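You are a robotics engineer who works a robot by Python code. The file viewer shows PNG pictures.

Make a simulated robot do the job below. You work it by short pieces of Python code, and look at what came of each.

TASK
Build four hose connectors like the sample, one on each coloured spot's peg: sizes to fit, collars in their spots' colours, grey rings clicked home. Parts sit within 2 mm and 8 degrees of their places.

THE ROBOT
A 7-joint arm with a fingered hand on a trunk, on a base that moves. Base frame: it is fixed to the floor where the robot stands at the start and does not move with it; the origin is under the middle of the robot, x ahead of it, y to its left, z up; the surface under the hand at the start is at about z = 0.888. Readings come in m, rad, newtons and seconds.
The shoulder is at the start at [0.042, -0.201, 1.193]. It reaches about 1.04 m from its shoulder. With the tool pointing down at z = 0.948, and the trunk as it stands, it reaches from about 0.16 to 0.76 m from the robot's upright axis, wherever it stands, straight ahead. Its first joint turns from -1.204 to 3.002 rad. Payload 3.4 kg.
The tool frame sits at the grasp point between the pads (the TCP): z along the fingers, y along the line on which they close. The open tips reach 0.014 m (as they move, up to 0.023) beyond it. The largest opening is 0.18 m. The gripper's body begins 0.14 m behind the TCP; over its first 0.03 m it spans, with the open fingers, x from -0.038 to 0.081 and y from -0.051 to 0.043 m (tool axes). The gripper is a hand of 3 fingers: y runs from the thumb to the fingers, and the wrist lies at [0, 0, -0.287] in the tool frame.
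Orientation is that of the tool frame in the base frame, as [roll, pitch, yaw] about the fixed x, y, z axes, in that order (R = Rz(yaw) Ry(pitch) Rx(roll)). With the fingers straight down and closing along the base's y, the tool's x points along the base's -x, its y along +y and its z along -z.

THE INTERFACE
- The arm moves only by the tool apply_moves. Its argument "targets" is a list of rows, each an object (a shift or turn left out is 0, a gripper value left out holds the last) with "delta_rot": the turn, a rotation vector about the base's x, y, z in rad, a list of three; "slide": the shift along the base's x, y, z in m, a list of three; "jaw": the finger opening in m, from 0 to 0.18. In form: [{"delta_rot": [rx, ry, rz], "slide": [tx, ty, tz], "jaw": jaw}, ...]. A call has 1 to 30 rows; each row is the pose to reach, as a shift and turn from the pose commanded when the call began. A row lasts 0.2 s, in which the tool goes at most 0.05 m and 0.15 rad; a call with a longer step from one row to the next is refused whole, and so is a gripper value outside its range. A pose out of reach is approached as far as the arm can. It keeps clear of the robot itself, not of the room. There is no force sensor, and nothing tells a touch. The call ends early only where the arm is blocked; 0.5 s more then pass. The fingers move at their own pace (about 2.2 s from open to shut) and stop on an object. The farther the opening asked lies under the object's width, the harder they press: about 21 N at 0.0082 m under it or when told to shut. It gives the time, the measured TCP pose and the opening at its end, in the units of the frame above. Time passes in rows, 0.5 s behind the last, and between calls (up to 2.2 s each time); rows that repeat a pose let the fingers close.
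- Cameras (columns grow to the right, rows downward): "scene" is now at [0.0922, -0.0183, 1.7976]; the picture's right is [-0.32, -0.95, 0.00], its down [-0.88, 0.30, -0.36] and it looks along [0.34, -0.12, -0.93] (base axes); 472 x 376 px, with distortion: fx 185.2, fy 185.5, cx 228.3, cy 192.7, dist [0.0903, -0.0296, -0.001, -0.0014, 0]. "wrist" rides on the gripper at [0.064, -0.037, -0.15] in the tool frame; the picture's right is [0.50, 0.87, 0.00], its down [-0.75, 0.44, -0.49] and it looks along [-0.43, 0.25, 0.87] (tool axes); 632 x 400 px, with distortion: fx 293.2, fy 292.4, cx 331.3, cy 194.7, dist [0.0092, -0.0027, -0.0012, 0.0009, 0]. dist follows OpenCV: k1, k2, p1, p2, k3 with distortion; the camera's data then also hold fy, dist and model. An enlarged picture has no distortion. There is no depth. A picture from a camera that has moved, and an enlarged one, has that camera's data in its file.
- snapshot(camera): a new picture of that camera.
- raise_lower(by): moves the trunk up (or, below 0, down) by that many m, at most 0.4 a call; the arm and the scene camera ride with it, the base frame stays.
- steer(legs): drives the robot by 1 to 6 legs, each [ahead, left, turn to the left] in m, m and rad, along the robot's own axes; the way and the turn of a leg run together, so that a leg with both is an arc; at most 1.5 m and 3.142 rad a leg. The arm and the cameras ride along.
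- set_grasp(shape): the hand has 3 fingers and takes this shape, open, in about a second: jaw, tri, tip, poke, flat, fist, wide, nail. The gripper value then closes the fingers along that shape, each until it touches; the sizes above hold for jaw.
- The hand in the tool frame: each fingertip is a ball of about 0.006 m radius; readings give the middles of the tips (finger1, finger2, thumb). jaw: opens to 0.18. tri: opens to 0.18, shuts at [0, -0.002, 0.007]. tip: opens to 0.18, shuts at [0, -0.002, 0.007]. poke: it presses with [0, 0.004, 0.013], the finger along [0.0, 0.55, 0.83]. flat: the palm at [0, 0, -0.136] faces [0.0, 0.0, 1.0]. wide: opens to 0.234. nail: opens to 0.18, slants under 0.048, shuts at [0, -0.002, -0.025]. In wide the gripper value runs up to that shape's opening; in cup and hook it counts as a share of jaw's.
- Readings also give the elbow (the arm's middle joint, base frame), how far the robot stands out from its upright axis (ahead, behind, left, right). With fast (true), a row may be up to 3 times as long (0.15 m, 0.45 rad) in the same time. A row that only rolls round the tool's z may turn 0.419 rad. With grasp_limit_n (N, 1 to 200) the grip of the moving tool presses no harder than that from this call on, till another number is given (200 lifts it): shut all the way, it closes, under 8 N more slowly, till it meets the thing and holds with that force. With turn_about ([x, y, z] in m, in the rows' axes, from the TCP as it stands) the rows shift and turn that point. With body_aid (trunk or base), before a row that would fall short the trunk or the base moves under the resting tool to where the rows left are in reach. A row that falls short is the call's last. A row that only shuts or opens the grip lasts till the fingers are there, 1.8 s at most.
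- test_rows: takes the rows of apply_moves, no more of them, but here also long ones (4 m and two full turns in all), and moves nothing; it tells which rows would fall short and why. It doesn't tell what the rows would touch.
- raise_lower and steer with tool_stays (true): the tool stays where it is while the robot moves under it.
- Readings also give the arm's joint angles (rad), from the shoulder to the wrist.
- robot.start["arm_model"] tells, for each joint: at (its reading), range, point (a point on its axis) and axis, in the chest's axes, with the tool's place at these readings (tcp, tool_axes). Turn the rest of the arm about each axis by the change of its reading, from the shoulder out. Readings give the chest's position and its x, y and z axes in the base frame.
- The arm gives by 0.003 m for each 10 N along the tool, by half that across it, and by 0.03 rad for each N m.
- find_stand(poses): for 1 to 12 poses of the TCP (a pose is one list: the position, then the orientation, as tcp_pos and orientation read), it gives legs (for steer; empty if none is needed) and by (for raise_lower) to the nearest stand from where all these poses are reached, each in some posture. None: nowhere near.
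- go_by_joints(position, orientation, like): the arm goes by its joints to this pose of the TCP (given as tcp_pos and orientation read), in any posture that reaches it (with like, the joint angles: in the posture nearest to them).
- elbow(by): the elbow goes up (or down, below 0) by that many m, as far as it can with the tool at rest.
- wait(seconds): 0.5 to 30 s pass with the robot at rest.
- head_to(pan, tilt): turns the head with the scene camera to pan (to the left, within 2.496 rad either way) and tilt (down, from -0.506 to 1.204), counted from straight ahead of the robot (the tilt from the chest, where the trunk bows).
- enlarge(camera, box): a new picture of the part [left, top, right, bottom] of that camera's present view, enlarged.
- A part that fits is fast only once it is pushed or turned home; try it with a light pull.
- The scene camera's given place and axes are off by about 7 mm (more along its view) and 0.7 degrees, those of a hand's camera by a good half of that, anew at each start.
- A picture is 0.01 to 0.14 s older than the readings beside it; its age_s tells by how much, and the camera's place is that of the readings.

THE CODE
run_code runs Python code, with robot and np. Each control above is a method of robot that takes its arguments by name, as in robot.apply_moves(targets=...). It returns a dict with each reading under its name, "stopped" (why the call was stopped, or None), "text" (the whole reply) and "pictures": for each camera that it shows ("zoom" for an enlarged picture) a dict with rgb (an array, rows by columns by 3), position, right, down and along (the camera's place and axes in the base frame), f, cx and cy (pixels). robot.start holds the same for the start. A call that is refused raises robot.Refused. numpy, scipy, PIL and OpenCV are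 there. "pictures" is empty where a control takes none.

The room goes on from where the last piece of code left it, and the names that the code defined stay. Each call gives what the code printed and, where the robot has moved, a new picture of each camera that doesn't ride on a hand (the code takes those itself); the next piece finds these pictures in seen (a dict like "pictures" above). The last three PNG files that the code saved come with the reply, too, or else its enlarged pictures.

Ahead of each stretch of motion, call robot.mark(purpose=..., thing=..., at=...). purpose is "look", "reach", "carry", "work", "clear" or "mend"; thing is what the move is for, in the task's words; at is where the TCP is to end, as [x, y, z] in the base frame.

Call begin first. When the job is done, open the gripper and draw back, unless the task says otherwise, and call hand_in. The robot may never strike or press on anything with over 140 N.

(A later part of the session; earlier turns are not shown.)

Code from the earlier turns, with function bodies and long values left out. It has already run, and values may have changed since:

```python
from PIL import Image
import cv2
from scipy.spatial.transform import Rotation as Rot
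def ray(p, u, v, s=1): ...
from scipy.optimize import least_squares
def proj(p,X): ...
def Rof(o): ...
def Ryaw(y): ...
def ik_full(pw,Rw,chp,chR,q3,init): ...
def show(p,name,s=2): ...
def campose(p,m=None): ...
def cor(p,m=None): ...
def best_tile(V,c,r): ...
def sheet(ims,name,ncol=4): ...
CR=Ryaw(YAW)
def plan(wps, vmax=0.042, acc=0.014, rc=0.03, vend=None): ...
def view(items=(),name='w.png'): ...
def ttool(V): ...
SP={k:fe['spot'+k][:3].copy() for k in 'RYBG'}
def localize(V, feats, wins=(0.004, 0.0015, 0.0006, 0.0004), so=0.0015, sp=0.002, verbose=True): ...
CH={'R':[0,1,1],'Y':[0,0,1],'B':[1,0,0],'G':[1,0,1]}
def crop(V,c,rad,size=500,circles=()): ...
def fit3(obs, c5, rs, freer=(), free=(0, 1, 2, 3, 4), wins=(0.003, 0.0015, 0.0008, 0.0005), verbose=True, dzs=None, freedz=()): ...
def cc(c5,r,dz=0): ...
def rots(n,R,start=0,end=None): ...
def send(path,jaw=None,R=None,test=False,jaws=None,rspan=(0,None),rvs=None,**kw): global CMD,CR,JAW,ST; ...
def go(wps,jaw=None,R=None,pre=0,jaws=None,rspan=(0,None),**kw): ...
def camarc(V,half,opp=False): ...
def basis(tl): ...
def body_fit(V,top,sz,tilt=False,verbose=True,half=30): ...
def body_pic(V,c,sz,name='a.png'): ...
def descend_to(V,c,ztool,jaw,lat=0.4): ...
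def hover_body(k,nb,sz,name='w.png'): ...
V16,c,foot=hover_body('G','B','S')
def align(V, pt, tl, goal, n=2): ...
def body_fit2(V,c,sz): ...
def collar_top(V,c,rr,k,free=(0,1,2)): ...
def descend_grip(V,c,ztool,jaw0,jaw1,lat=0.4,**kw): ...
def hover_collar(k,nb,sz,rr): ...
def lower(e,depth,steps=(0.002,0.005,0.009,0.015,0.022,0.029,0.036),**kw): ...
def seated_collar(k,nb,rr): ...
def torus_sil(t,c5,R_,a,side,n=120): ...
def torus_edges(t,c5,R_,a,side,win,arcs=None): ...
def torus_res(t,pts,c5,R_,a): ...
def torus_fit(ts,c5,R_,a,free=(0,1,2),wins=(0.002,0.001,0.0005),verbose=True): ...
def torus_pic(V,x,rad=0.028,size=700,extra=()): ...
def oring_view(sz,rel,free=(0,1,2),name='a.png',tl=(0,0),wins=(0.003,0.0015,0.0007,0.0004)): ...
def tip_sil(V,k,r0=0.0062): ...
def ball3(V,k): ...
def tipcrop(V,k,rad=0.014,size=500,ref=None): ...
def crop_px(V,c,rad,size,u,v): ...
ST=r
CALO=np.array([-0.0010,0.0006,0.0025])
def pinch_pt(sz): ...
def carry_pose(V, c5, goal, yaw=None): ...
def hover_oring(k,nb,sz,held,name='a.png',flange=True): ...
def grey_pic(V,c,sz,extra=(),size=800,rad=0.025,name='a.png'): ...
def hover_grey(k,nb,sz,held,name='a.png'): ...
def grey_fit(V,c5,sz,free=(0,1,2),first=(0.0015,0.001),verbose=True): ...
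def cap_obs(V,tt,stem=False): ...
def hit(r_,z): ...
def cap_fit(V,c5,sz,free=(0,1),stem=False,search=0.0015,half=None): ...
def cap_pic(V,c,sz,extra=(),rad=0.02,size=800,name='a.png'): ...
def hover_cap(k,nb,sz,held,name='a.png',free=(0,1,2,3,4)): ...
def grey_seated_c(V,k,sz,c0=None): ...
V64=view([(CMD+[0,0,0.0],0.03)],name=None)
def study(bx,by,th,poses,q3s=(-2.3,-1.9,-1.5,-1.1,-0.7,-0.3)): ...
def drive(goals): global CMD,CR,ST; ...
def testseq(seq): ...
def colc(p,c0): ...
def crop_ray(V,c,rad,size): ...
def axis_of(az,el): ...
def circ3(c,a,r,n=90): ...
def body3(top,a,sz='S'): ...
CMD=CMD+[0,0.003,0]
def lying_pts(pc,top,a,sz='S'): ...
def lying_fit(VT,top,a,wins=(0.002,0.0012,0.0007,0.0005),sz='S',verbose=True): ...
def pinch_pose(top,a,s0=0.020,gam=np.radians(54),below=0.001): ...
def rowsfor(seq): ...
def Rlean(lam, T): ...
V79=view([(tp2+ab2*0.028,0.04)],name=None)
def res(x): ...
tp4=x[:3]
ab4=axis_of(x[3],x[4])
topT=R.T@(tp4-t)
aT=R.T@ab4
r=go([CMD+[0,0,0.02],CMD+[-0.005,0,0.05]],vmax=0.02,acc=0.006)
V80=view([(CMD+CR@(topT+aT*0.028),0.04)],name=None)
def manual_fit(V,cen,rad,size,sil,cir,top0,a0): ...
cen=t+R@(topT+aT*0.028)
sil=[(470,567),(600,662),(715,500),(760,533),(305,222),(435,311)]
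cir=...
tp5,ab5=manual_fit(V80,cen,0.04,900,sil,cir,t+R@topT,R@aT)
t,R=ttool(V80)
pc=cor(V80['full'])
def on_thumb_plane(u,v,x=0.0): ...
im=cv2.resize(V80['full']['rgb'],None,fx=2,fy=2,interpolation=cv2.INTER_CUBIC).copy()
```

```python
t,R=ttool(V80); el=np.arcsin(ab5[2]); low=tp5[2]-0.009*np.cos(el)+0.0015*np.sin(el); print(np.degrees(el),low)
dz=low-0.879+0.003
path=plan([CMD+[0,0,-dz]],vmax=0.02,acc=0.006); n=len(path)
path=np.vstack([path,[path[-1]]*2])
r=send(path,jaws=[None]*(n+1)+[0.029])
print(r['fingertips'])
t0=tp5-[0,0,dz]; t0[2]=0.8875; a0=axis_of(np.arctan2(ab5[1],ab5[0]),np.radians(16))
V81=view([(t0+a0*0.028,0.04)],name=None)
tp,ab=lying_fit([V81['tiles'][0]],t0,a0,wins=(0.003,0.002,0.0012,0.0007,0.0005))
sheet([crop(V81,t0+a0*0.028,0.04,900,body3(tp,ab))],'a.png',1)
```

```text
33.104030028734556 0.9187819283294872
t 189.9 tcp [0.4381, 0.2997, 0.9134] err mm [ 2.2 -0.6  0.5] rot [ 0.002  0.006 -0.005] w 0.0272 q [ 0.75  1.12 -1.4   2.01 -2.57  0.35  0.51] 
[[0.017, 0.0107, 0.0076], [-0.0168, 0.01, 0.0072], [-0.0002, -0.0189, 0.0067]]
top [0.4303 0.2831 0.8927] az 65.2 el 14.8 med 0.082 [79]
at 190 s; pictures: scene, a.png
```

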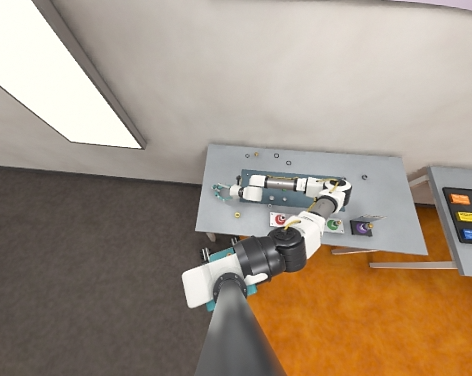

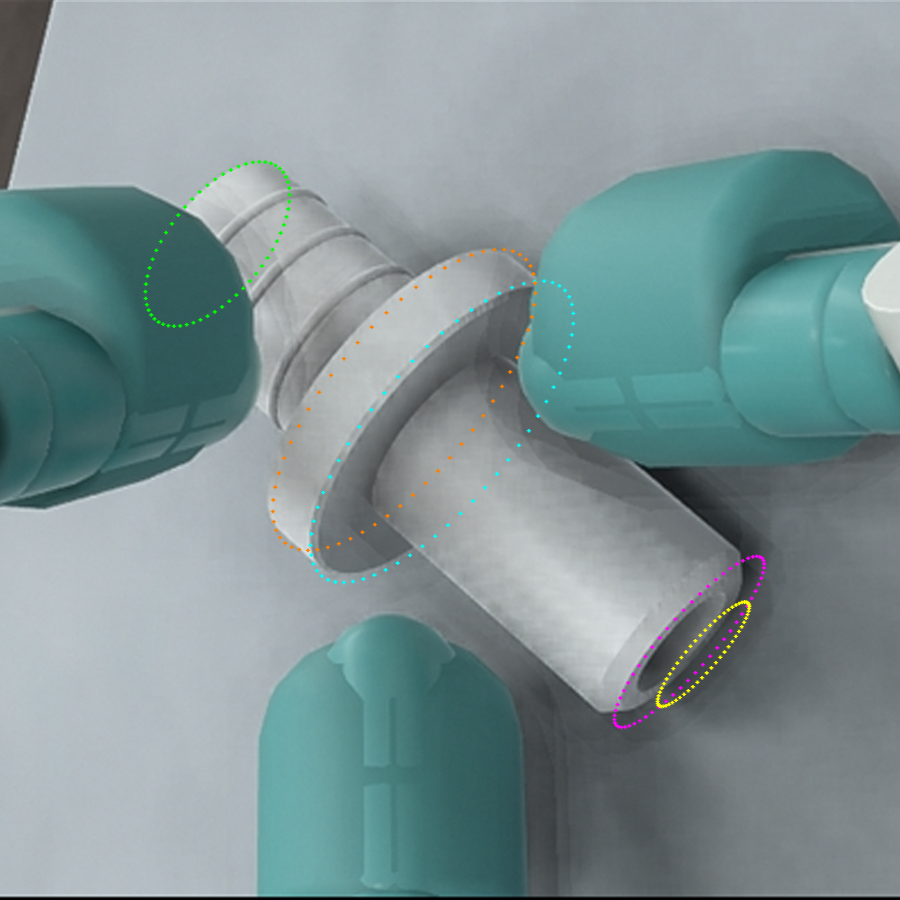

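```python
cen=t0+a0*0.028
sil=[(430,560),(585,697),(655,477),(730,541),(275,170),(400,262)]
cir=[((0.0584,0.0088),[(197,208),(228,175),(265,162)]),((0.0015,0.009),[(602,709),(607,670),(660,598),(737,549)]),((0.0,0.0055),[(637,684),(668,628),(722,596)]),((0.0340,0.016),[(272,500),(300,402),(415,275),(490,250)]),((0.0290,0.016),[(314,540),(340,450),(420,350),(510,289),(345,574)])]
tp,ab=manual_fit(V81,cen,0.04,900,sil,cir,t0,a0)
print(tp,np.degrees([np.arctan2(ab[1],ab[0]),np.arcsin(ab[2])]))
t,R=ttool(V81)
def balls(t,R,tips,tp,ab):
    b=np.cross([0,0,1.],ab); b/=np.linalg.norm(b); up=np.cross(ab,b)
    for f in tips:
        X=t+R@(np.array(f)+CALO)-tp; print('ball height',round(((X+tp)[2]-tp[2]+0.0083)*1000,1),'s',round(X@ab*1000,1),'side',round(X@b*1000,1),'up',round(X@up*1000,1))
    return b,up
b,up=balls(t,R,ST['fingertips'],tp,ab)
print('closed:'); closed=[[0.0117,0.0068,0.006],[-0.0117,0.0068,0.006],[0,-0.0135,0.006]]; balls(t,R,closed,tp,ab)
sheet([crop(V81,cen,0.04,900,body3(tp,ab))],'a.png',1)
```

```text
[np.float64(0.57), np.float64(0.57), np.float64(0.57), np.float64(0.57), np.float64(0.57), np.float64(0.57), np.float64(0.57), np.float64(0.57), np.float64(3.87)]
[0.4303 0.2886 0.8879] [64.9515 13.8621]
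ball height 18.4 s 16.7 side -16.2 up 6.3
ball height 19.2 s 17.2 side 17.6 up 6.9
ball height 42.2 s 39.7 side 1.0 up 25.1
closed:
ball height 22.5 s 18.9 side -10.9 up 9.9
ball height 22.4 s 18.9 side 12.5 up 9.9
ball height 38.4 s 35.0 side 0.8 up 22.3
at 190 s; pictures: a.png
```

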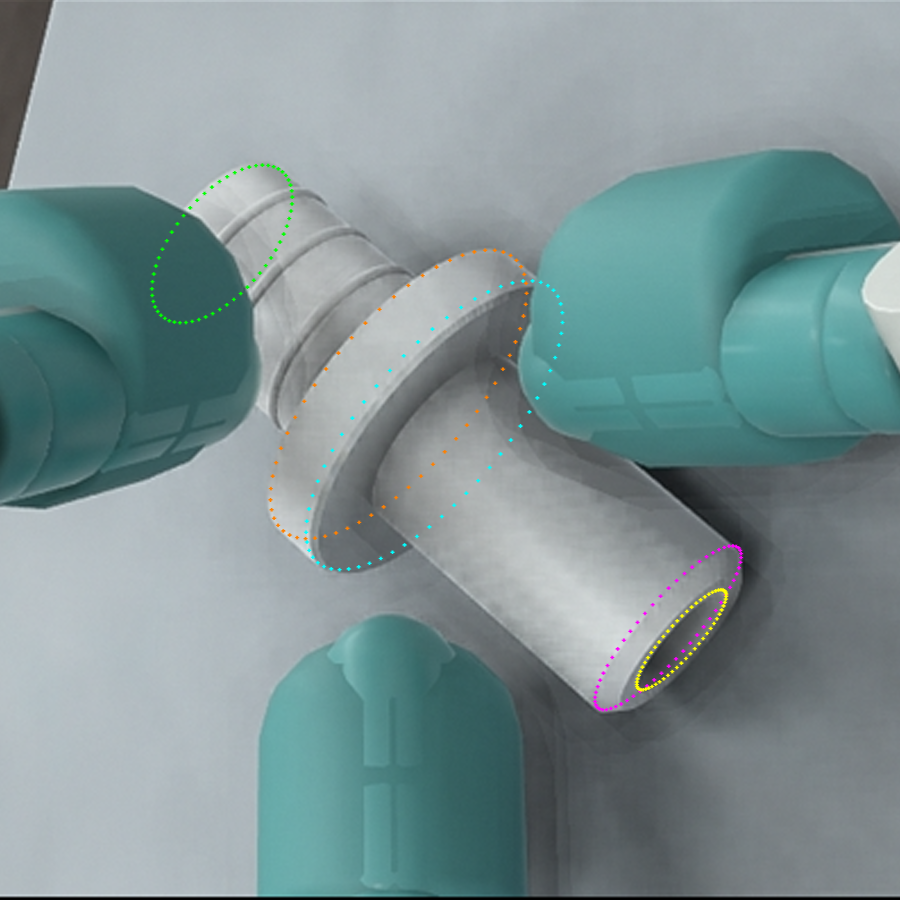

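```python
d=ab*0.0036-up*0.0127-b*0.0007; print(d)
r=send([CMD+d*0.25+ab*0.002,CMD+d*0.65+ab*0.001,CMD+d,CMD+d,CMD+d,CMD+d],jaws=[None]*4+[0.015,0.015])
print(r['fingertips'])
r=go([CMD+[0,0,0.02],CMD+[-0.005,0,0.055]],vmax=0.02,acc=0.006)
print(r['fingertips'])
g0=np.radians(48); aT=np.array([0,-np.sin(g0),np.cos(g0)]); topT=np.array([-0.001,0.0074,0.0085])+np.array([0,-np.cos(g0),-np.sin(g0)])*0.0035-aT*0.023
V82=view([(CMD+CR@(topT+aT*0.028),0.04)],name=None); t,R=ttool(V82); cen=t+R@(topT+aT*0.028)
im=crop(V82,cen,0.04,900); im=np.clip((im.astype(float)-50)*1.7,0,255).astype(np.uint8)
sheet([im,crop(V82,cen,0.04,900,body3(t+R@topT,R@aT))],'a.png',2)
```

```text
[ 0.0034  0.0056 -0.0115]
t 192.5 tcp [0.44, 0.3045, 0.9019] err mm [ 0.7 -1.5  0.4] rot [ 0.002  0.006 -0.005] w 0.0225 q [ 0.73  1.09 -1.39  1.98 -2.59  0.34  0.5 ] 
[[0.0128, 0.0068, 0.0068], [-0.0127, 0.0064, 0.0073], [-0.0002, -0.0156, 0.0053]]
t 194.2 tcp [0.4349, 0.3056, 0.9552] err mm [ 0.6 -0.4 -1.3] rot [ 0.001  0.007 -0.004] w 0.0219 q [ 0.84  1.16 -1.41  2.1  -2.51  0.42  0.51] 
[[0.0116, 0.0078, 0.0067], [-0.0122, 0.0079, 0.0061], [-0.0002, -0.0137, 0.0057]]
at 194 s; pictures: scene, a.png
```

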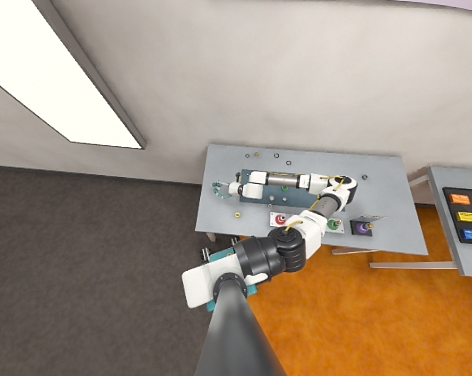

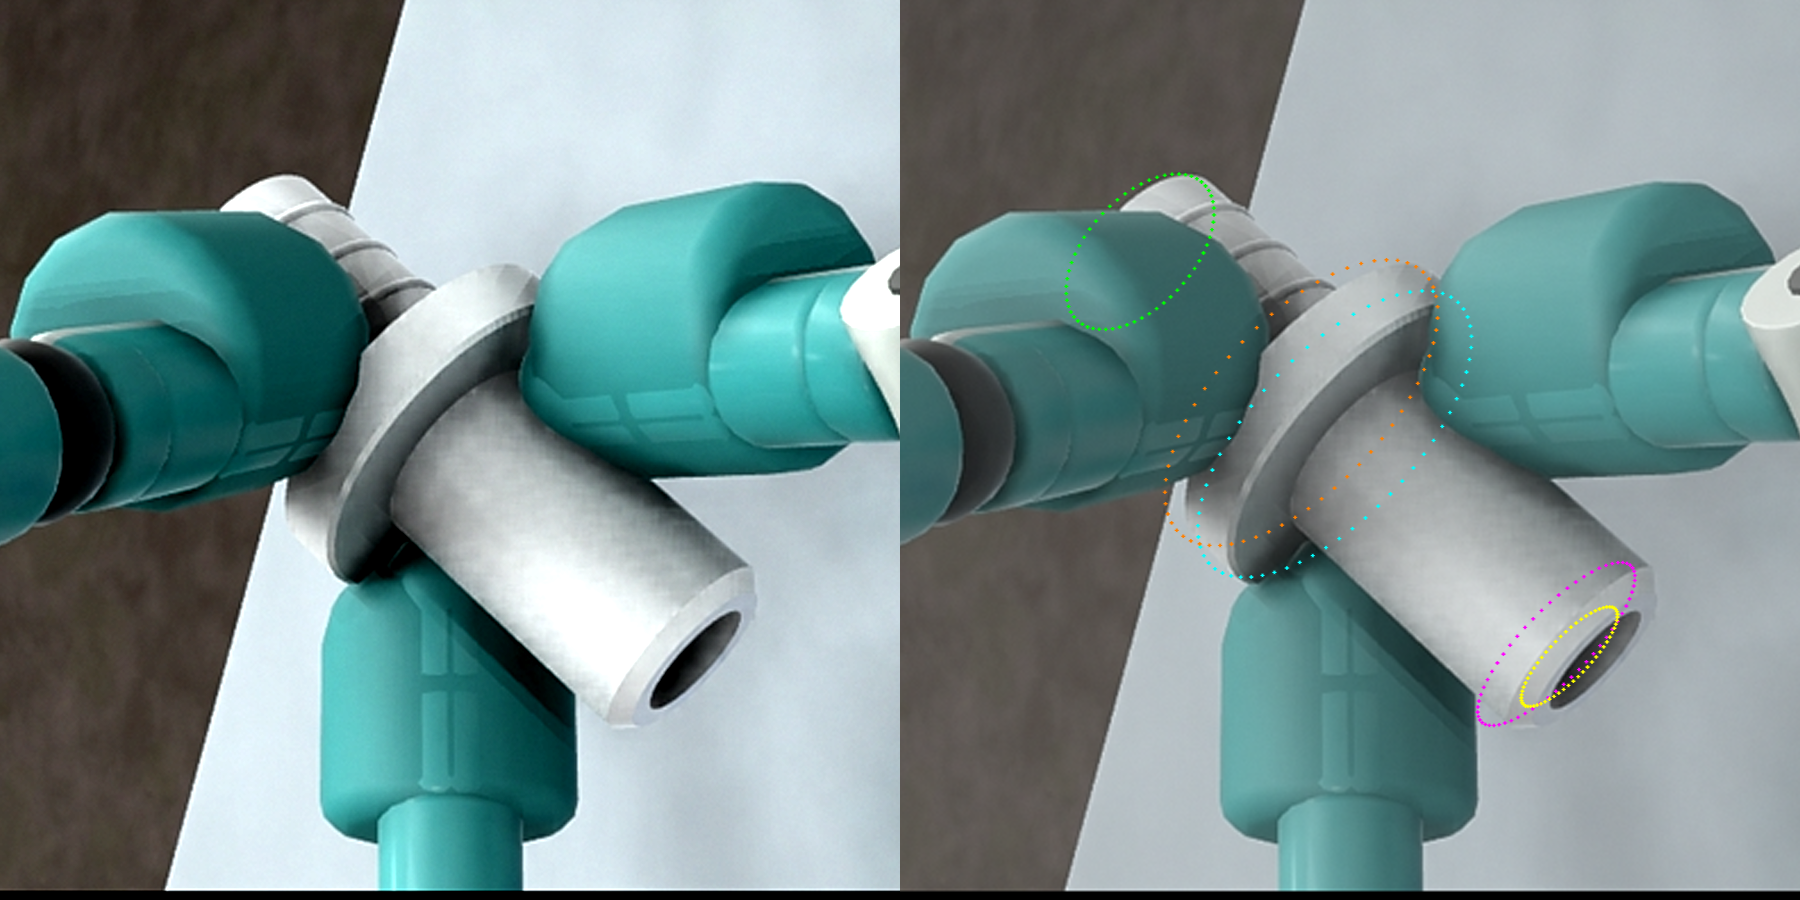

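```python
sil=[(420,545),(590,705),(670,492),(738,556),(325,195),(425,278)]
cir=[((0.0584,0.0088),[(222,205),(255,183),(290,175)]),((0.0015,0.009),[(609,722),(625,660),(685,594),(748,566)]),((0.0,0.0055),[(651,702),(672,652),(700,624),(738,612),(715,675),(680,703)]),((0.0340,0.016),[(286,505),(375,333),(435,287),(500,264)]),((0.0290,0.016),[(336,550),(355,465),(430,372),(515,318),(358,582)])]
tp,ab=manual_fit(V82,cen,0.04,900,sil,cir,t+R@topT,R@aT)
topT=R.T@(tp-t); aT=R.T@ab; print(topT*1000,aT,np.degrees(np.arccos(aT[2])))
b,up=balls(t,R,ST['fingertips'],tp,ab)
sheet([crop(V82,cen,0.04,900,body3(tp,ab))],'a.png',1)
def upright_pose(foot,lam):
    T=np.arccos(aT[2]); Rn=Rlean(lam,T); a=Rn@aT
    v=np.cross(a,[0,0,-1.]); Rn=Rot.from_rotvec(v).as_matrix()@Rn
    return np.array(foot)-Rn@(topT+aT*0.0584),Rn
for lam in (-0.9,-0.5,-0.2):
    pU,RU=upright_pose([0.42,0.29,0.879+0.012],lam)
    print(lam,pU,np.linalg.norm(Rot.from_matrix(RU@CR.T).as_rotvec()),robot.test_rows(targets=rowsfor([(pU+[0,0,0.02],RU),(pU-[0,0,0.012],RU),(pU+[0,0,0.01],Ryaw(lam+np.pi/2))]))['text'].split('\n')[0][:300])
    # joints along the way by the model
    chp=np.array(ST['chest position']); chR=np.array(ST['chest axes']).T; q=np.array(ST['joint angles']); rv=Rot.from_matrix(RU@CR.T).as_rotvec()
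    for f in np.linspace(0.2,1,5):
        Rf=Rot.from_rotvec(rv*f).as_matrix()@CR; q2=ik_full(CMD+(pU+[0,0,0.02]-CMD)*f,Rf,chp,chR,q[2],np.delete(q,2))
        if q2 is not None: q=q2
        print('   ',None if q2 is None else np.round(q,2),'tool z',np.round(Rf[:,2],2),'body',np.round(Rf@aT,2))
```

```text
[np.float64(1.41), np.float64(1.41), np.float64(1.41), np.float64(1.41), np.float64(1.41), np.float64(1.41), np.float64(1.41), np.float64(1.41), np.float64(1.41)]
[-0.7575 24.6583 -7.5976] [ 0.0024 -0.7725  0.635 ] 50.58057999281147
ball height 10.6 s 23.3 side -11.3 up -2.6
ball height 10.9 s 22.7 side 12.5 up -2.3
ball height 28.0 s 39.2 side 0.5 up 11.8
-0.9 [0.4255 0.2819 0.9255] 2.4734376696872302 every row is in reach
    [ 0.93  1.1  -1.41  2.05 -2.15  0.65  0.68] tool z [ 0.24  0.59 -0.77] body [ 0.68  0.73 -0.05]
    [ 0.99  1.05 -1.41  1.91 -1.8   0.82  0.84] tool z [ 0.06  0.51 -0.86] body [ 0.77  0.52 -0.38]
    [ 1.    0.99 -1.41  1.73 -1.48  0.95  0.98] tool z [-0.15  0.49 -0.86] body [ 0.66  0.29 -0.69]
    [ 0.97  0.94 -1.41  1.53 -1.19  1.08  1.13] tool z [-0.35  0.52 -0.78] body [ 0.38  0.1  -0.92]
    [ 0.91  0.91 -1.41  1.37 -0.93  1.17  1.32] tool z [-0.48  0.61 -0.63] body [-0. -0. -1.]
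-0.5 [0.4283 0.2847 0.9255] 2.257932001516301 every row is in reach
    [ 0.96  1.08 -1.41  2.04 -2.12  0.72  0.59] tool z [ 0.22  0.56 -0.8 ] body [ 0.63  0.77 -0.08]
    [ 1.04  0.98 -1.41  1.87 -1.78  0.97  0.71] tool z [ 0.01  0.43 -0.9 ] body [ 0.7   0.59 -0.42]
    [ 1.07  0.87 -1.41  1.62 -1.49  1.18  0.81] tool z [-0.24  0.34 -0.91] body [ 0.59  0.37 -0.72]
    [ 1.05  0.77 -1.41  1.34 -1.25  1.37  0.92] tool z [-0.49  0.32 -0.81] body [ 0.34  0.16 -0.93]
    [ 1.    0.67 -1.41  1.05 -1.04  1.56  1.06] tool z [-0.68  0.37 -0.63] body [-0. -0. -1.]
-0.2 [0.4295 0.2874 0.9255] 2.114260293617103 every row is in reach
    [ 0.97  1.06 -1.41  2.03 -2.11  0.77  0.53] tool z [ 0.21  0.53 -0.82] body [ 0.59  0.8  -0.1 ]
    [ 1.07  0.93 -1.41  1.84 -1.79  1.06  0.62] tool z [-0.    0.36 -0.93] body [ 0.64  0.63 -0.44]
    [ 1.11  0.79 -1.41  1.56 -1.53  1.32  0.7 ] tool z [-0.27  0.23 -0.94] body [ 0.54  0.42 -0.73]
    [ 1.1   0.64 -1.41  1.22 -1.34  1.56  0.77] tool z [-0.53  0.16 -0.83] body [ 0.31  0.2  -0.93]
    [ 1.06  0.48 -1.41  0.81 -1.19  1.8   0.83] tool z [-0.76  0.15 -0.63] body [-0. -0. -1.]
at 194 s; pictures: scene, a.png
```

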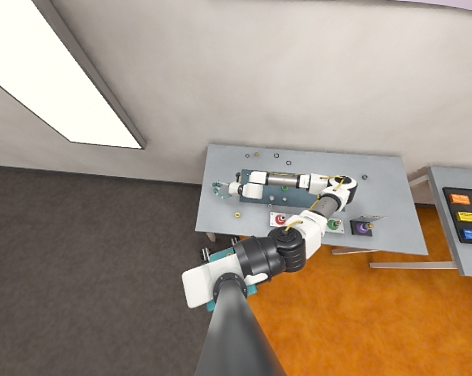

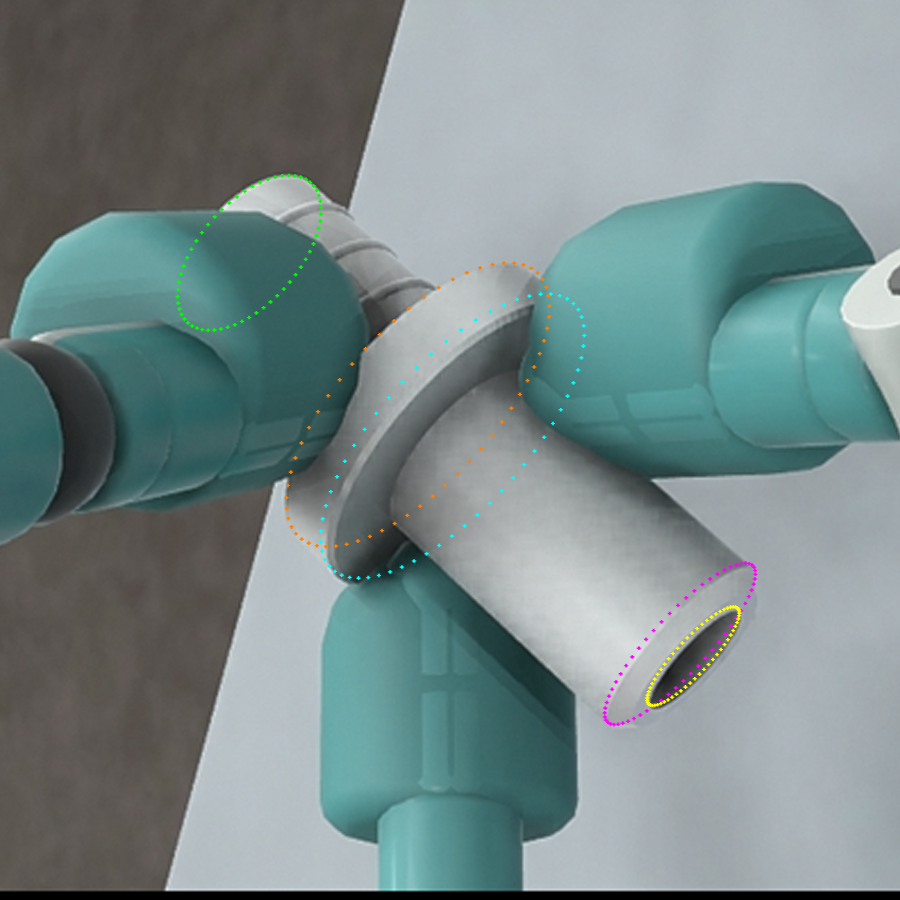

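```python
for lam in (-0.7,-0.5,-0.3):
    pU,RU=upright_pose(np.r_[SP['Y'][:2],0.927],lam)
    path=plan([CMD+[-0.01,-0.03,0.04],[0.35,0.0,1.01],pU+[0.02,0.01,0.03],pU],vmax=0.032,rc=0.05)
    print(lam,pU,len(path),np.linalg.norm(Rot.from_matrix(RU@CR.T).as_rotvec()),send(path,R=RU,test=True,rspan=(0,-2)))
    print(robot.test_rows(targets=rowsfor([((0.35,0,1.0),Ryaw(1.6)),(pU,RU),(pU-[0,0,0.028],RU),(pU+[0.03,0,0.03],RU)]))['text'].split('\n')[0][:300])
    chp=np.array(ST['chest position']); chR=np.array(ST['chest axes']).T; q=np.array(ST['joint angles']); rvs=rots(len(path),RU,0,len(path)-2)
    for i in range(len(path)):
        Rf=Rot.from_rotvec(rvs[i]).as_matrix()@CR; q2=ik_full(path[i],Rf,chp,chR,q[2],np.delete(q,2))
        if q2 is not None: q=q2
        if i%4==3 or i==len(path)-1: print('   ',None if q2 is None else np.round(q,2),np.round(path[i],3),'tool z',np.round(Rf[:,2],2))
```

```text
-0.7 [ 0.2525 -0.187   0.9615] 20 2.3627721062783174 every row is in reach
every row is in reach
    [ 0.95  1.36 -1.41  2.2  -2.01  0.59  0.46] [0.412 0.229 0.999] tool z [ 0.25  0.59 -0.77]
    [ 0.94  1.58 -1.41  2.11 -1.43  0.82  0.36] [0.379 0.109 1.005] tool z [-0.    0.46 -0.89]
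    [ 0.86  1.68 -1.41  1.86 -1.06  1.17  0.41] [ 0.344 -0.011  1.008] tool z [-0.32  0.41 -0.85]
    [ 0.63  1.7  -1.41  1.55 -0.83  1.43  0.41] [ 0.295 -0.125  0.997] tool z [-0.54  0.47 -0.7 ]
    [ 0.4   1.68 -1.41  1.38 -0.72  1.45  0.29] [ 0.252 -0.187  0.962] tool z [-0.59  0.5  -0.63]
-0.5 [ 0.2537 -0.1855  0.9615] 20 2.257932001516301 every row is in reach
every row is in reach
    [ 0.96  1.35 -1.41  2.2  -2.    0.63  0.43] [0.412 0.23  0.999] tool z [ 0.24  0.58 -0.78]
    [ 0.99  1.54 -1.41  2.1  -1.47  0.91  0.36] [0.38  0.11  1.005] tool z [-0.03  0.41 -0.91]
    [ 0.93  1.61 -1.41  1.84 -1.16  1.28  0.41] [ 0.345 -0.01   1.008] tool z [-0.37  0.32 -0.87]
    [ 0.74  1.63 -1.41  1.54 -0.99  1.54  0.41] [ 0.296 -0.124  0.997] tool z [-0.62  0.35 -0.71]
    [ 0.52  1.62 -1.41  1.37 -0.92  1.55  0.3 ] [ 0.254 -0.185  0.962] tool z [-0.68  0.37 -0.63]
-0.3 [ 0.2546 -0.1837  0.9615] 20 2.160122844884124 every row is in reach
every row is in reach
    [ 0.97  1.34 -1.41  2.2  -2.    0.66  0.41] [0.412 0.23  0.999] tool z [ 0.23  0.56 -0.79]
    [ 1.02  1.5  -1.41  2.1  -1.52  0.99  0.34] [0.38  0.11  1.005] tool z [-0.04  0.36 -0.93]
    [ 0.99  1.55 -1.41  1.84 -1.25  1.38  0.39] [ 0.345 -0.009  1.008] tool z [-0.4   0.23 -0.89]
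    [ 0.81  1.57 -1.41  1.55 -1.13  1.64  0.38] [ 0.297 -0.122  0.997] tool z [-0.67  0.22 -0.71]
    [ 0.62  1.57 -1.41  1.4  -1.09  1.64  0.28] [ 0.255 -0.184  0.962] tool z [-0.74  0.23 -0.63]
at 194 s; pictures: scene
```

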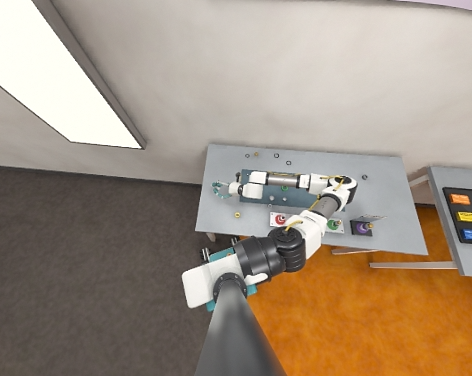

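```python
pU,RU=upright_pose(np.r_[SP['Y'][:2],0.928],-0.3)
robot.mark(purpose='carry',thing='small body to the yellow peg',at=[float(a) for a in pU-[0,0,0.029]])
r=go([CMD+[-0.01,-0.03,0.04],[0.35,0.0,1.01],pU+[0.02,0.01,0.03],pU],R=RU,rspan=(0,-2),vmax=0.027,acc=0.01,rc=0.05)
print(r['fingertips'])
V83=view([(CMD+CR@(topT+aT*0.04),0.045),(SP['Y'],0.04),(SP['R'],0.04)],name='w.png')
t,R=ttool(V83); cen=t+R@(topT+aT*0.04)
sheet([crop(V83,cen,0.045,1000,body3(t+R@topT,R@aT)+[(SP['Y'],0.030)])],'a.png',1)
```

```text
t 200.4 tcp [0.2542, -0.1845, 0.9621] err mm [-0.4 -0.8 -0.4] rot [-0.006  0.002 -0.003] w 0.02 q [ 0.75  1.58 -1.53  1.4  -1.1   1.64  0.29] 
[[0.0113, 0.0086, 0.0054], [-0.0119, 0.0092, 0.0057], [0.0001, -0.0136, 0.0063]]
at 200 s; pictures: scene, w.png, a.png
```

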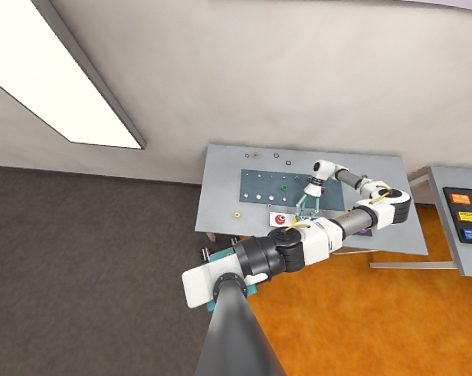

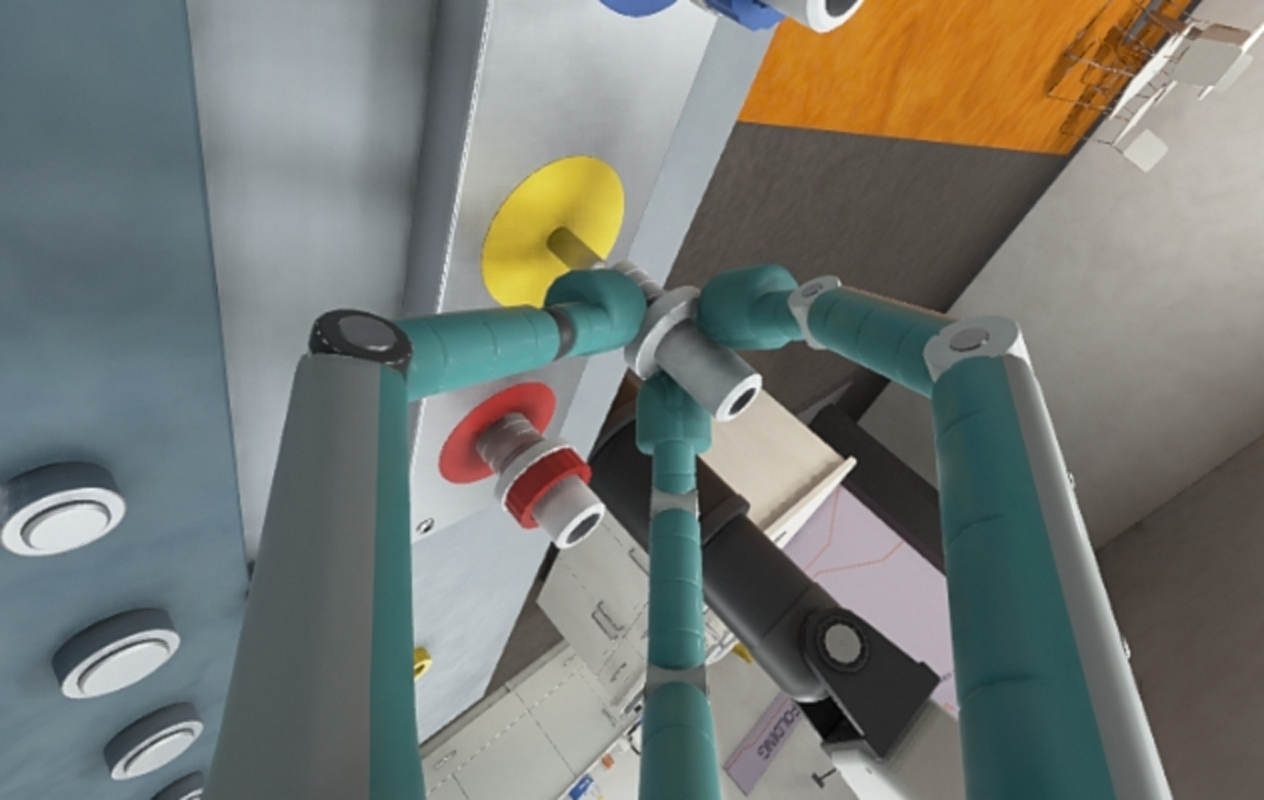

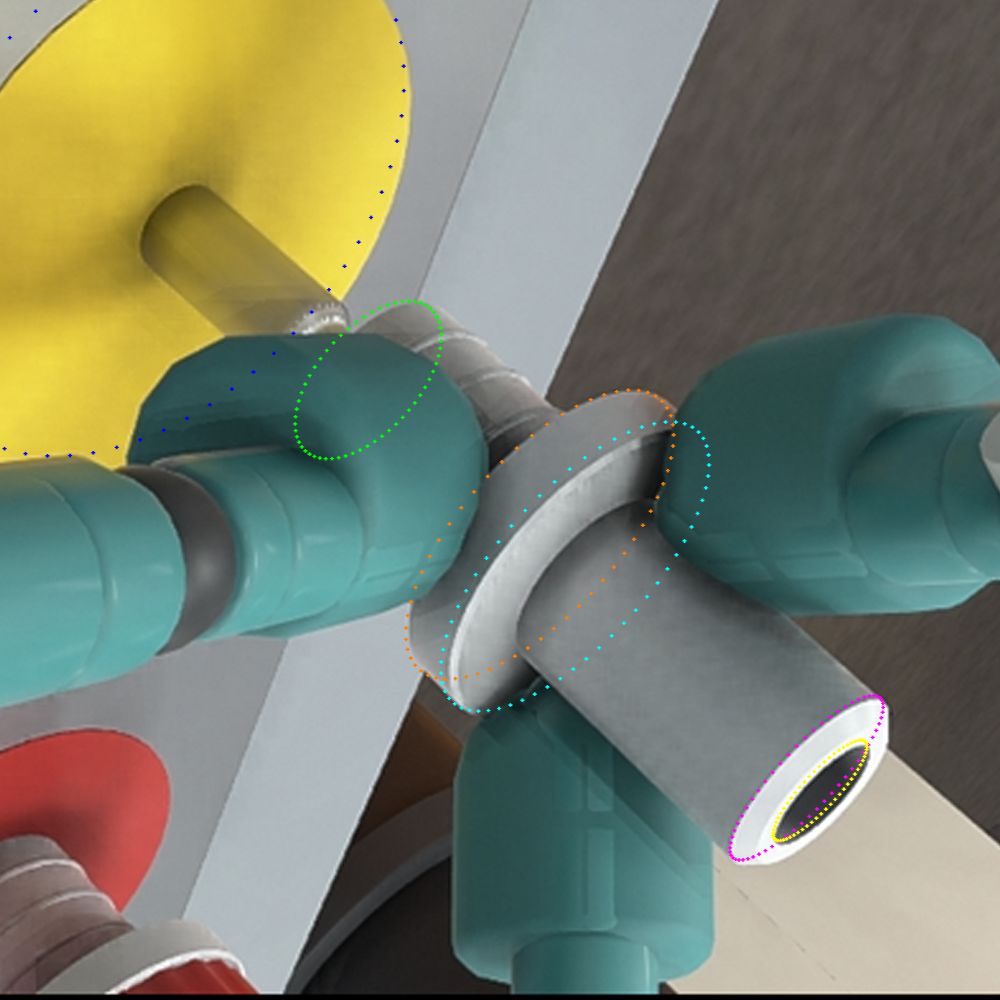

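```python
def lean_hover(V,topT,aT,name='a.png'):
    localize(V,[(SP['Y'],0.030,dict(pol=1,chan=CH['Y']),0.0003),(SP['R'],0.030,dict(pol=1,chan=CH['R']),0.0003)])
    t,R=ttool(V); tt=V['tiles'][0]; a=R@aT; top=t+R@topT
    d=campose(tt)[0]-top; az=np.arctan2(d[1],d[0]); A=lambda l,h:(az+np.radians(l),az+np.radians(h))
    c=np.r_[top,-a[0]/-a[2],-a[1]/-a[2]]
    obs=[(tt,0,0,dict(pol=1)),(tt,1,1,dict(arc=A(-80,80))),(tt,2,2,dict(arc=A(-85,80))),(tt,3,3,dict(arc=A(-85,10)))]
    c,_,_=fit3(obs,c,[0.0055,0.009,0.016,0.0088],dzs=[0,-0.0015,-0.0347,-0.0584],wins=(0.001,0.0006,0.0004))
    tp2,ab2=lying_fit([tt],top,a,wins=(0.001,0.0006,0.0004))
    foot=c[:3]-basis(c[3:])[:,2]*0.0584
    print('foot-peg circles',(foot-SP['Y'])*1000,'outline',(tp2+ab2*0.0584-SP['Y'])*1000,'by grip',(top+a*0.0584-SP['Y'])*1000,'tilt by grip',np.degrees(a[:2]))
    cp_,rp,_=fit3([(best_tile(V,SP['Y'],0.03),0,0,dict(pol=1,arc=A(-80,80)))],np.r_[SP['Y'],0,0],[0.0045],freer=(0,),free=(),wins=(0.001,0.0006))
    sheet([crop(V,top+a*0.04,0.045,1100,[cc(c,0.0055),cc(c,0.009,-0.0015),cc(c,0.016,-0.0347),cc(c,0.0088,-0.0584),(SP['Y'],0.030),(SP['Y'],rp[0]),(SP['Y']+[0,0,0.021],rp[0])])],name,1)
    return c,foot
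c,foot=lean_hover(V83,topT,aT)
```

```text
dpose [ 0.29 -1.22 -1.51 -2.13  1.12  0.24] sd [0.26 0.19 0.3  0.98 1.14 0.98] [(66, 0.081), (80, 0.082)]
c [ 0.2462 -0.1815  0.9862] tilt deg [1.8 0. ] r [ 5.5  9.  16.   8.8] dz [  0.   -1.5 -34.7 -58.4] med 0.102 n [120, 120, 77, 96]
top [ 0.2454 -0.181   0.9859] az -171.8 el -88.6 med 0.053 [72]
foot-peg circles [-1.0452 -1.3708 29.044 ] outline [-1.3691 -1.0827 28.7133] by grip [-0.0974 -1.2146 28.4984] tilt by grip [-0.2042 -0.4065]
c [ 0.2454 -0.1802  0.8988] tilt deg [0. 0.] r [4.68] dz [0.] med 0.06 n [120]
at 200 s; pictures: a.png
```

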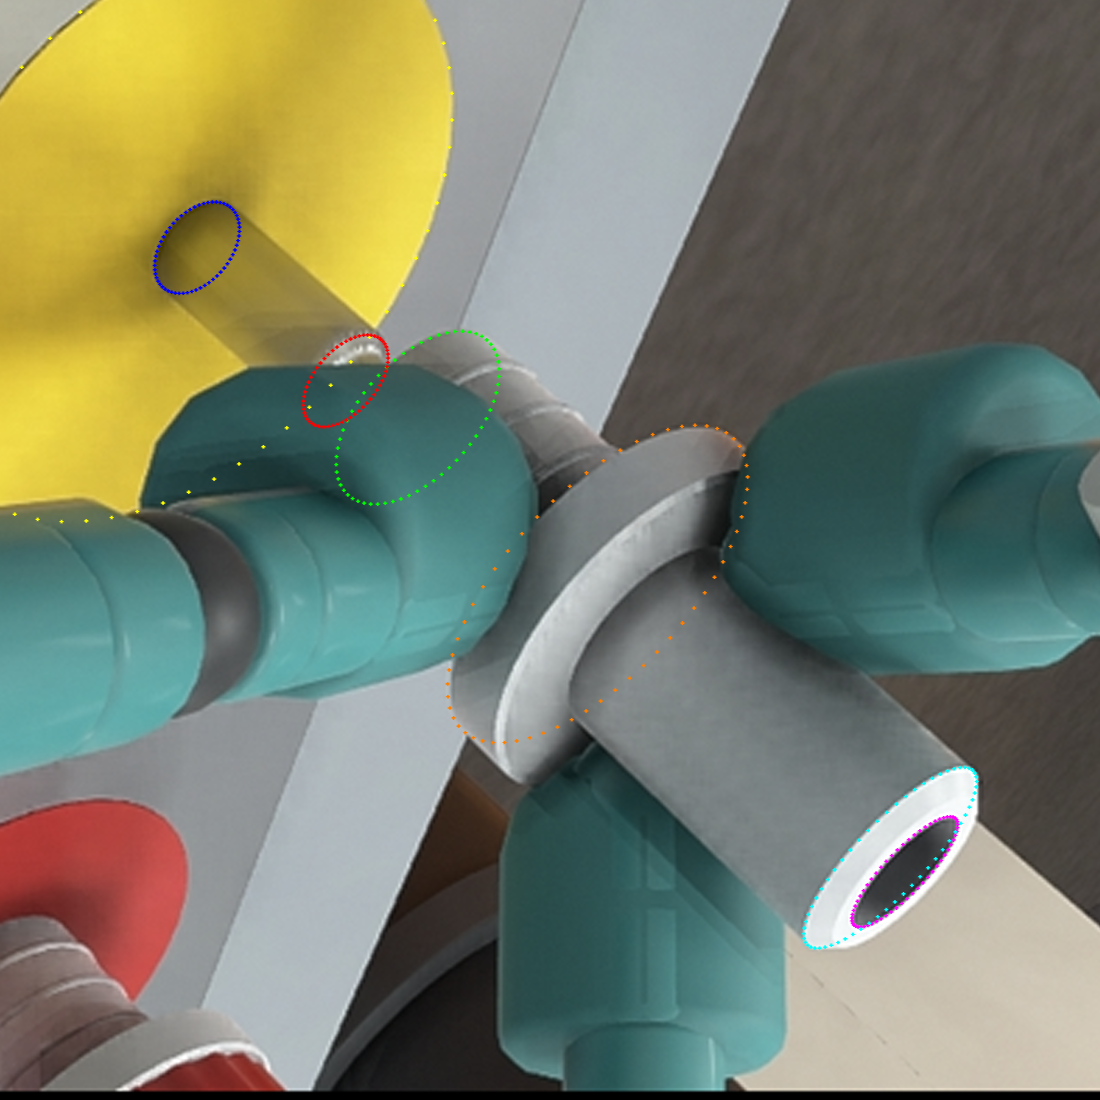

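```python
r=send([CMD+[0.0007,0.001,-0.0025],CMD+[0.0009,0.0012,-0.006]])
V84=view([(CMD+CR@(topT+aT*0.04),0.045),(SP['Y'],0.04),(SP['R'],0.04)],name=None)
c,foot=lean_hover(V84,topT,aT)
```

```text
t 201.3 tcp [0.2556, -0.1826, 0.9566] err mm [ 0.1 -0.1  0.1] rot [-0.006  0.002 -0.003] w 0.02 q [ 0.75  1.56 -1.54  1.39 -1.09  1.63  0.29] 
dpose [ 0.51 -1.25 -1.5  -1.17  0.5   1.06] sd [0.27 0.19 0.29 0.95 1.12 1.03] [(62, 0.065), (83, 0.078)]
c [ 0.2472 -0.1798  0.9801] tilt deg [2.2 0.1] r [ 5.5  9.  16.   8.8] dz [  0.   -1.5 -34.7 -58.4] med 0.102 n [120, 120, 77, 52]
top [ 0.2469 -0.1797  0.9799] az -171.9 el -88.5 med 0.047 [68]
foot-peg circles [-0.4319  0.1899 22.8607] outline [ 0.0219  0.2391 22.6714] by grip [ 1.3407  0.1605 22.4059] tilt by grip [-0.2575 -0.4544]
c [ 0.2454 -0.1802  0.8988] tilt deg [0. 0.] r [4.63] dz [0.] med 0.063 n [120]
at 201 s; pictures: scene, a.png
```

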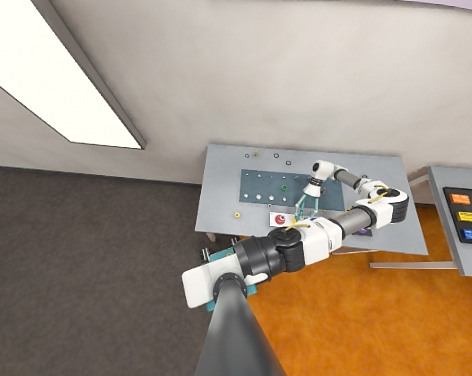

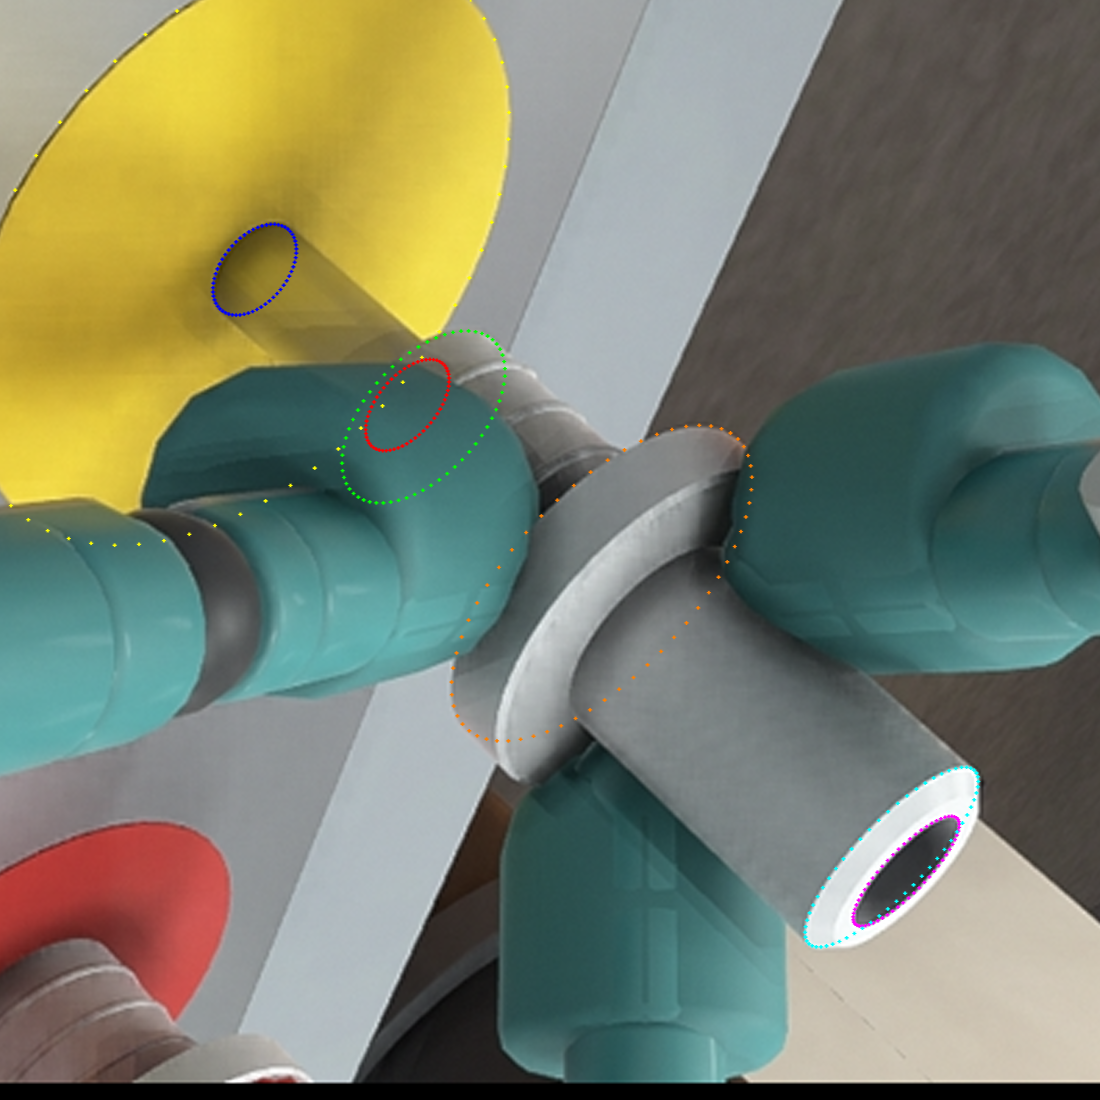

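```python
c0=CMD.copy()
r=send([c0+[-0.0002,-0.0001,-0.0015],c0+[-0.0002,-0.0002,-0.004],c0+[-0.0002,-0.0002,-0.008]])
V85=view([(CMD+CR@(topT+aT*0.04),0.045),(SP['Y'],0.04),(SP['R'],0.04)],name=None)
c,foot=lean_hover(V85,topT,aT)
h=foot[2]-SP['Y'][2]
if h<0.0165 and np.hypot(*(foot-SP['Y'])[:2])<0.002:
    r=lower(np.array([0.0005,0,0]),h-0.0005,steps=(0.003,0.008))
    V86=view([(CMD+CR@(topT+aT*0.04),0.045),(SP['Y'],0.04),(SP['R'],0.04)],name=None)
    c,foot=lean_hover(V86,topT,aT)
```

```text
t 202.2 tcp [0.2554, -0.1837, 0.9488] err mm [ 0.1 -1.   0.3] rot [-0.005  0.003 -0.001] w 0.02 q [ 0.74  1.55 -1.54  1.38 -1.09  1.62  0.28] 
dpose [ 0.76 -1.69 -2.11 -1.82  0.55  0.39] sd [0.28 0.2  0.29 0.98 1.12 1.1 ] [(53, 0.095), (80, 0.074)]
c [ 0.2475 -0.1805  0.9729] tilt deg [1.9 0. ] r [ 5.5  9.  16.   8.8] dz [  0.   -1.5 -34.7 -58.4] med 0.094 n [120, 120, 79, 93]
top [ 0.2468 -0.18    0.9727] az -178.1 el -88.1 med 0.05 [71]
foot-peg circles [ 0.0632 -0.3496 15.7467] outline [-0.521   0.0466 15.4915] by grip [ 1.0855 -0.1098 15.2276] tilt by grip [-0.2904 -0.3467]
c [ 0.2454 -0.1802  0.8988] tilt deg [0. 0.] r [4.64] dz [0.] med 0.054 n [120]
t 203.4 tcp [0.2563, -0.1841, 0.9344] err mm [ 1.5 -1.4  1.1] rot [-0.005  0.003 -0.001] w 0.0199 q [ 0.72  1.52 -1.55  1.35 -1.09  1.6   0.26] 
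dpose [ 0.7  -1.63 -1.39 -2.48  0.55 -0.31] sd [0.3  0.19 0.28 0.94 1.11 1.19] [(47, 0.099), (72, 0.082)]
c [ 0.247  -0.1807  0.9576] tilt deg [ 2.1 -0. ] r [ 5.5  9.  16.   8.8] dz [  0.   -1.5 -34.7 -58.4] med 0.083 n [120, 120, 66, 97]
top [ 0.2462 -0.1801  0.9572] az -171.5 el -88.2 med 0.054 [70]
foot-peg circles [-0.6269 -0.4576  0.3746] outline [-1.0056 -0.1642 -0.001 ] by grip [ 0.5419 -0.3354 -0.1184] tilt by grip [-0.3298 -0.3588]
Traceback (most recent call last):
  File "code144", line 9, in <module>
    c,foot=lean_hover(V86,topT,aT)
           ~~~~~~~~~~^^^^^^^^^^^^^
  File "code142", line 11, in lean_hover
    cp_,rp,_=fit3([(best_tile(V,SP['Y'],0.03),0,0,dict(pol=1,arc=A(-80,80)))],np.r_[SP['Y'],0,0],[0.0045],freer=(0,),free=(),wins=(0.001,0.0006))
             ~~~~^^^^^^^^^^^^^^^^^^^^^^^^^^^^^^^^^^^^^^^^^^^^^^^^^^^^^^^^^^^^^^^^^^^^^^^^^^^^^^^^^^^^^^^^^^^^^^^^^^^^^^^^^^^^^^^^^^^^^^^^^^^^^^^^
  File "code32", line 51, in fit3
    s=least_squares(res,x0,loss='cauchy',f_scale=max(w/5,0.0001),x_scale=xs); c5,rs,dzs=mk(s.x)
  File "code32", line 49, in res
    c,r_,d_=mk(x); return np.concatenate([ring_res(t,p_,c,r_[ri],d_[di]) for (t,ri,di,kw),p_ in zip(obs,E) if len(p_)])
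                          ~~~~~~~~~~~~~~^^^^^^^^^^^^^^^^^^^^^^^^^^^^^^^^^^^^^^^^^^^^^^^^^^^^^^^^^^^^^^^^^^^^^^^^^^^^^^^
ValueError: need at least one array to concatenate
at 203 s; pictures: scene, a.png
```

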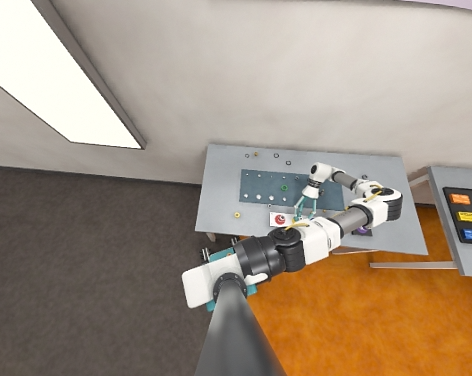

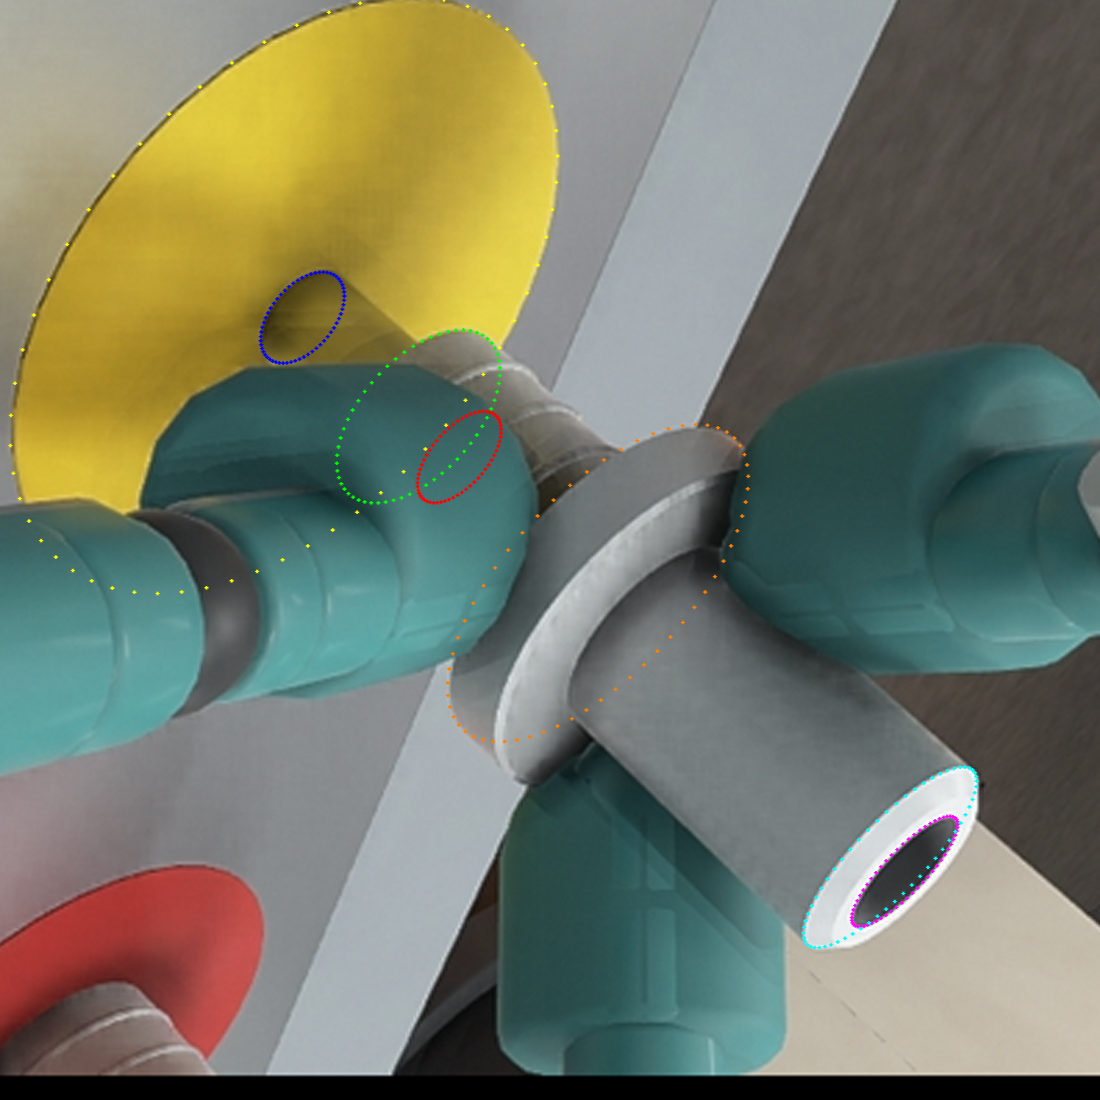

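```python
robot.mark(purpose='clear',thing='small body on the yellow peg',at=[float(a) for a in CMD-CR[:,2]*0.06])
c0=CMD.copy()
r=send([c0,c0],jaws=[0.039,0.039])
yc=np.array([0.2785,0.1755,0.8905])
robot.mark(purpose='reach',thing='small yellow collar',at=[0.2785,0.1755,0.895])
r=go([CMD-CR[:,2]*0.075,[0.33,-0.05,1.0],np.r_[yc[:2]+[0.01,-0.02],0.965],np.r_[yc[:2],0.93]],R=Ryaw(1.5),rspan=(3,-1),jaws=[0.039]*5+[0.047]*25,rc=0.04)
V87=view([(yc,0.03)],name='w.png')
c=collar_top(V87,yc,0.0147,'Y')
sheet([crop(V87,c[:3],0.03,700,[cc(c,0.0147)])],'a.png',1)
```

```text
t 204.7 tcp [0.2555, -0.184, 0.9331] err mm [ 0.7 -1.3 -0.2] rot [-0.006  0.004 -0.003] w 0.0401 q [ 0.72  1.52 -1.55  1.35 -1.09  1.6   0.26] 
t 208.8 tcp [0.278, 0.1746, 0.9279] err mm [-0.5 -0.9 -2.1] rot [-0.001  0.003  0.001] w 0.048 q [ 0.95  1.   -1.44  2.28 -2.08  1.48  1.69] 
c [0.2786 0.1757 0.8893] tilt deg [0. 0.] r [14.7] dz [0.] med 0.171 n [240]
in tool [-0.7177 -1.1639 39.0615]
at 209 s; pictures: scene, w.png, a.png
```

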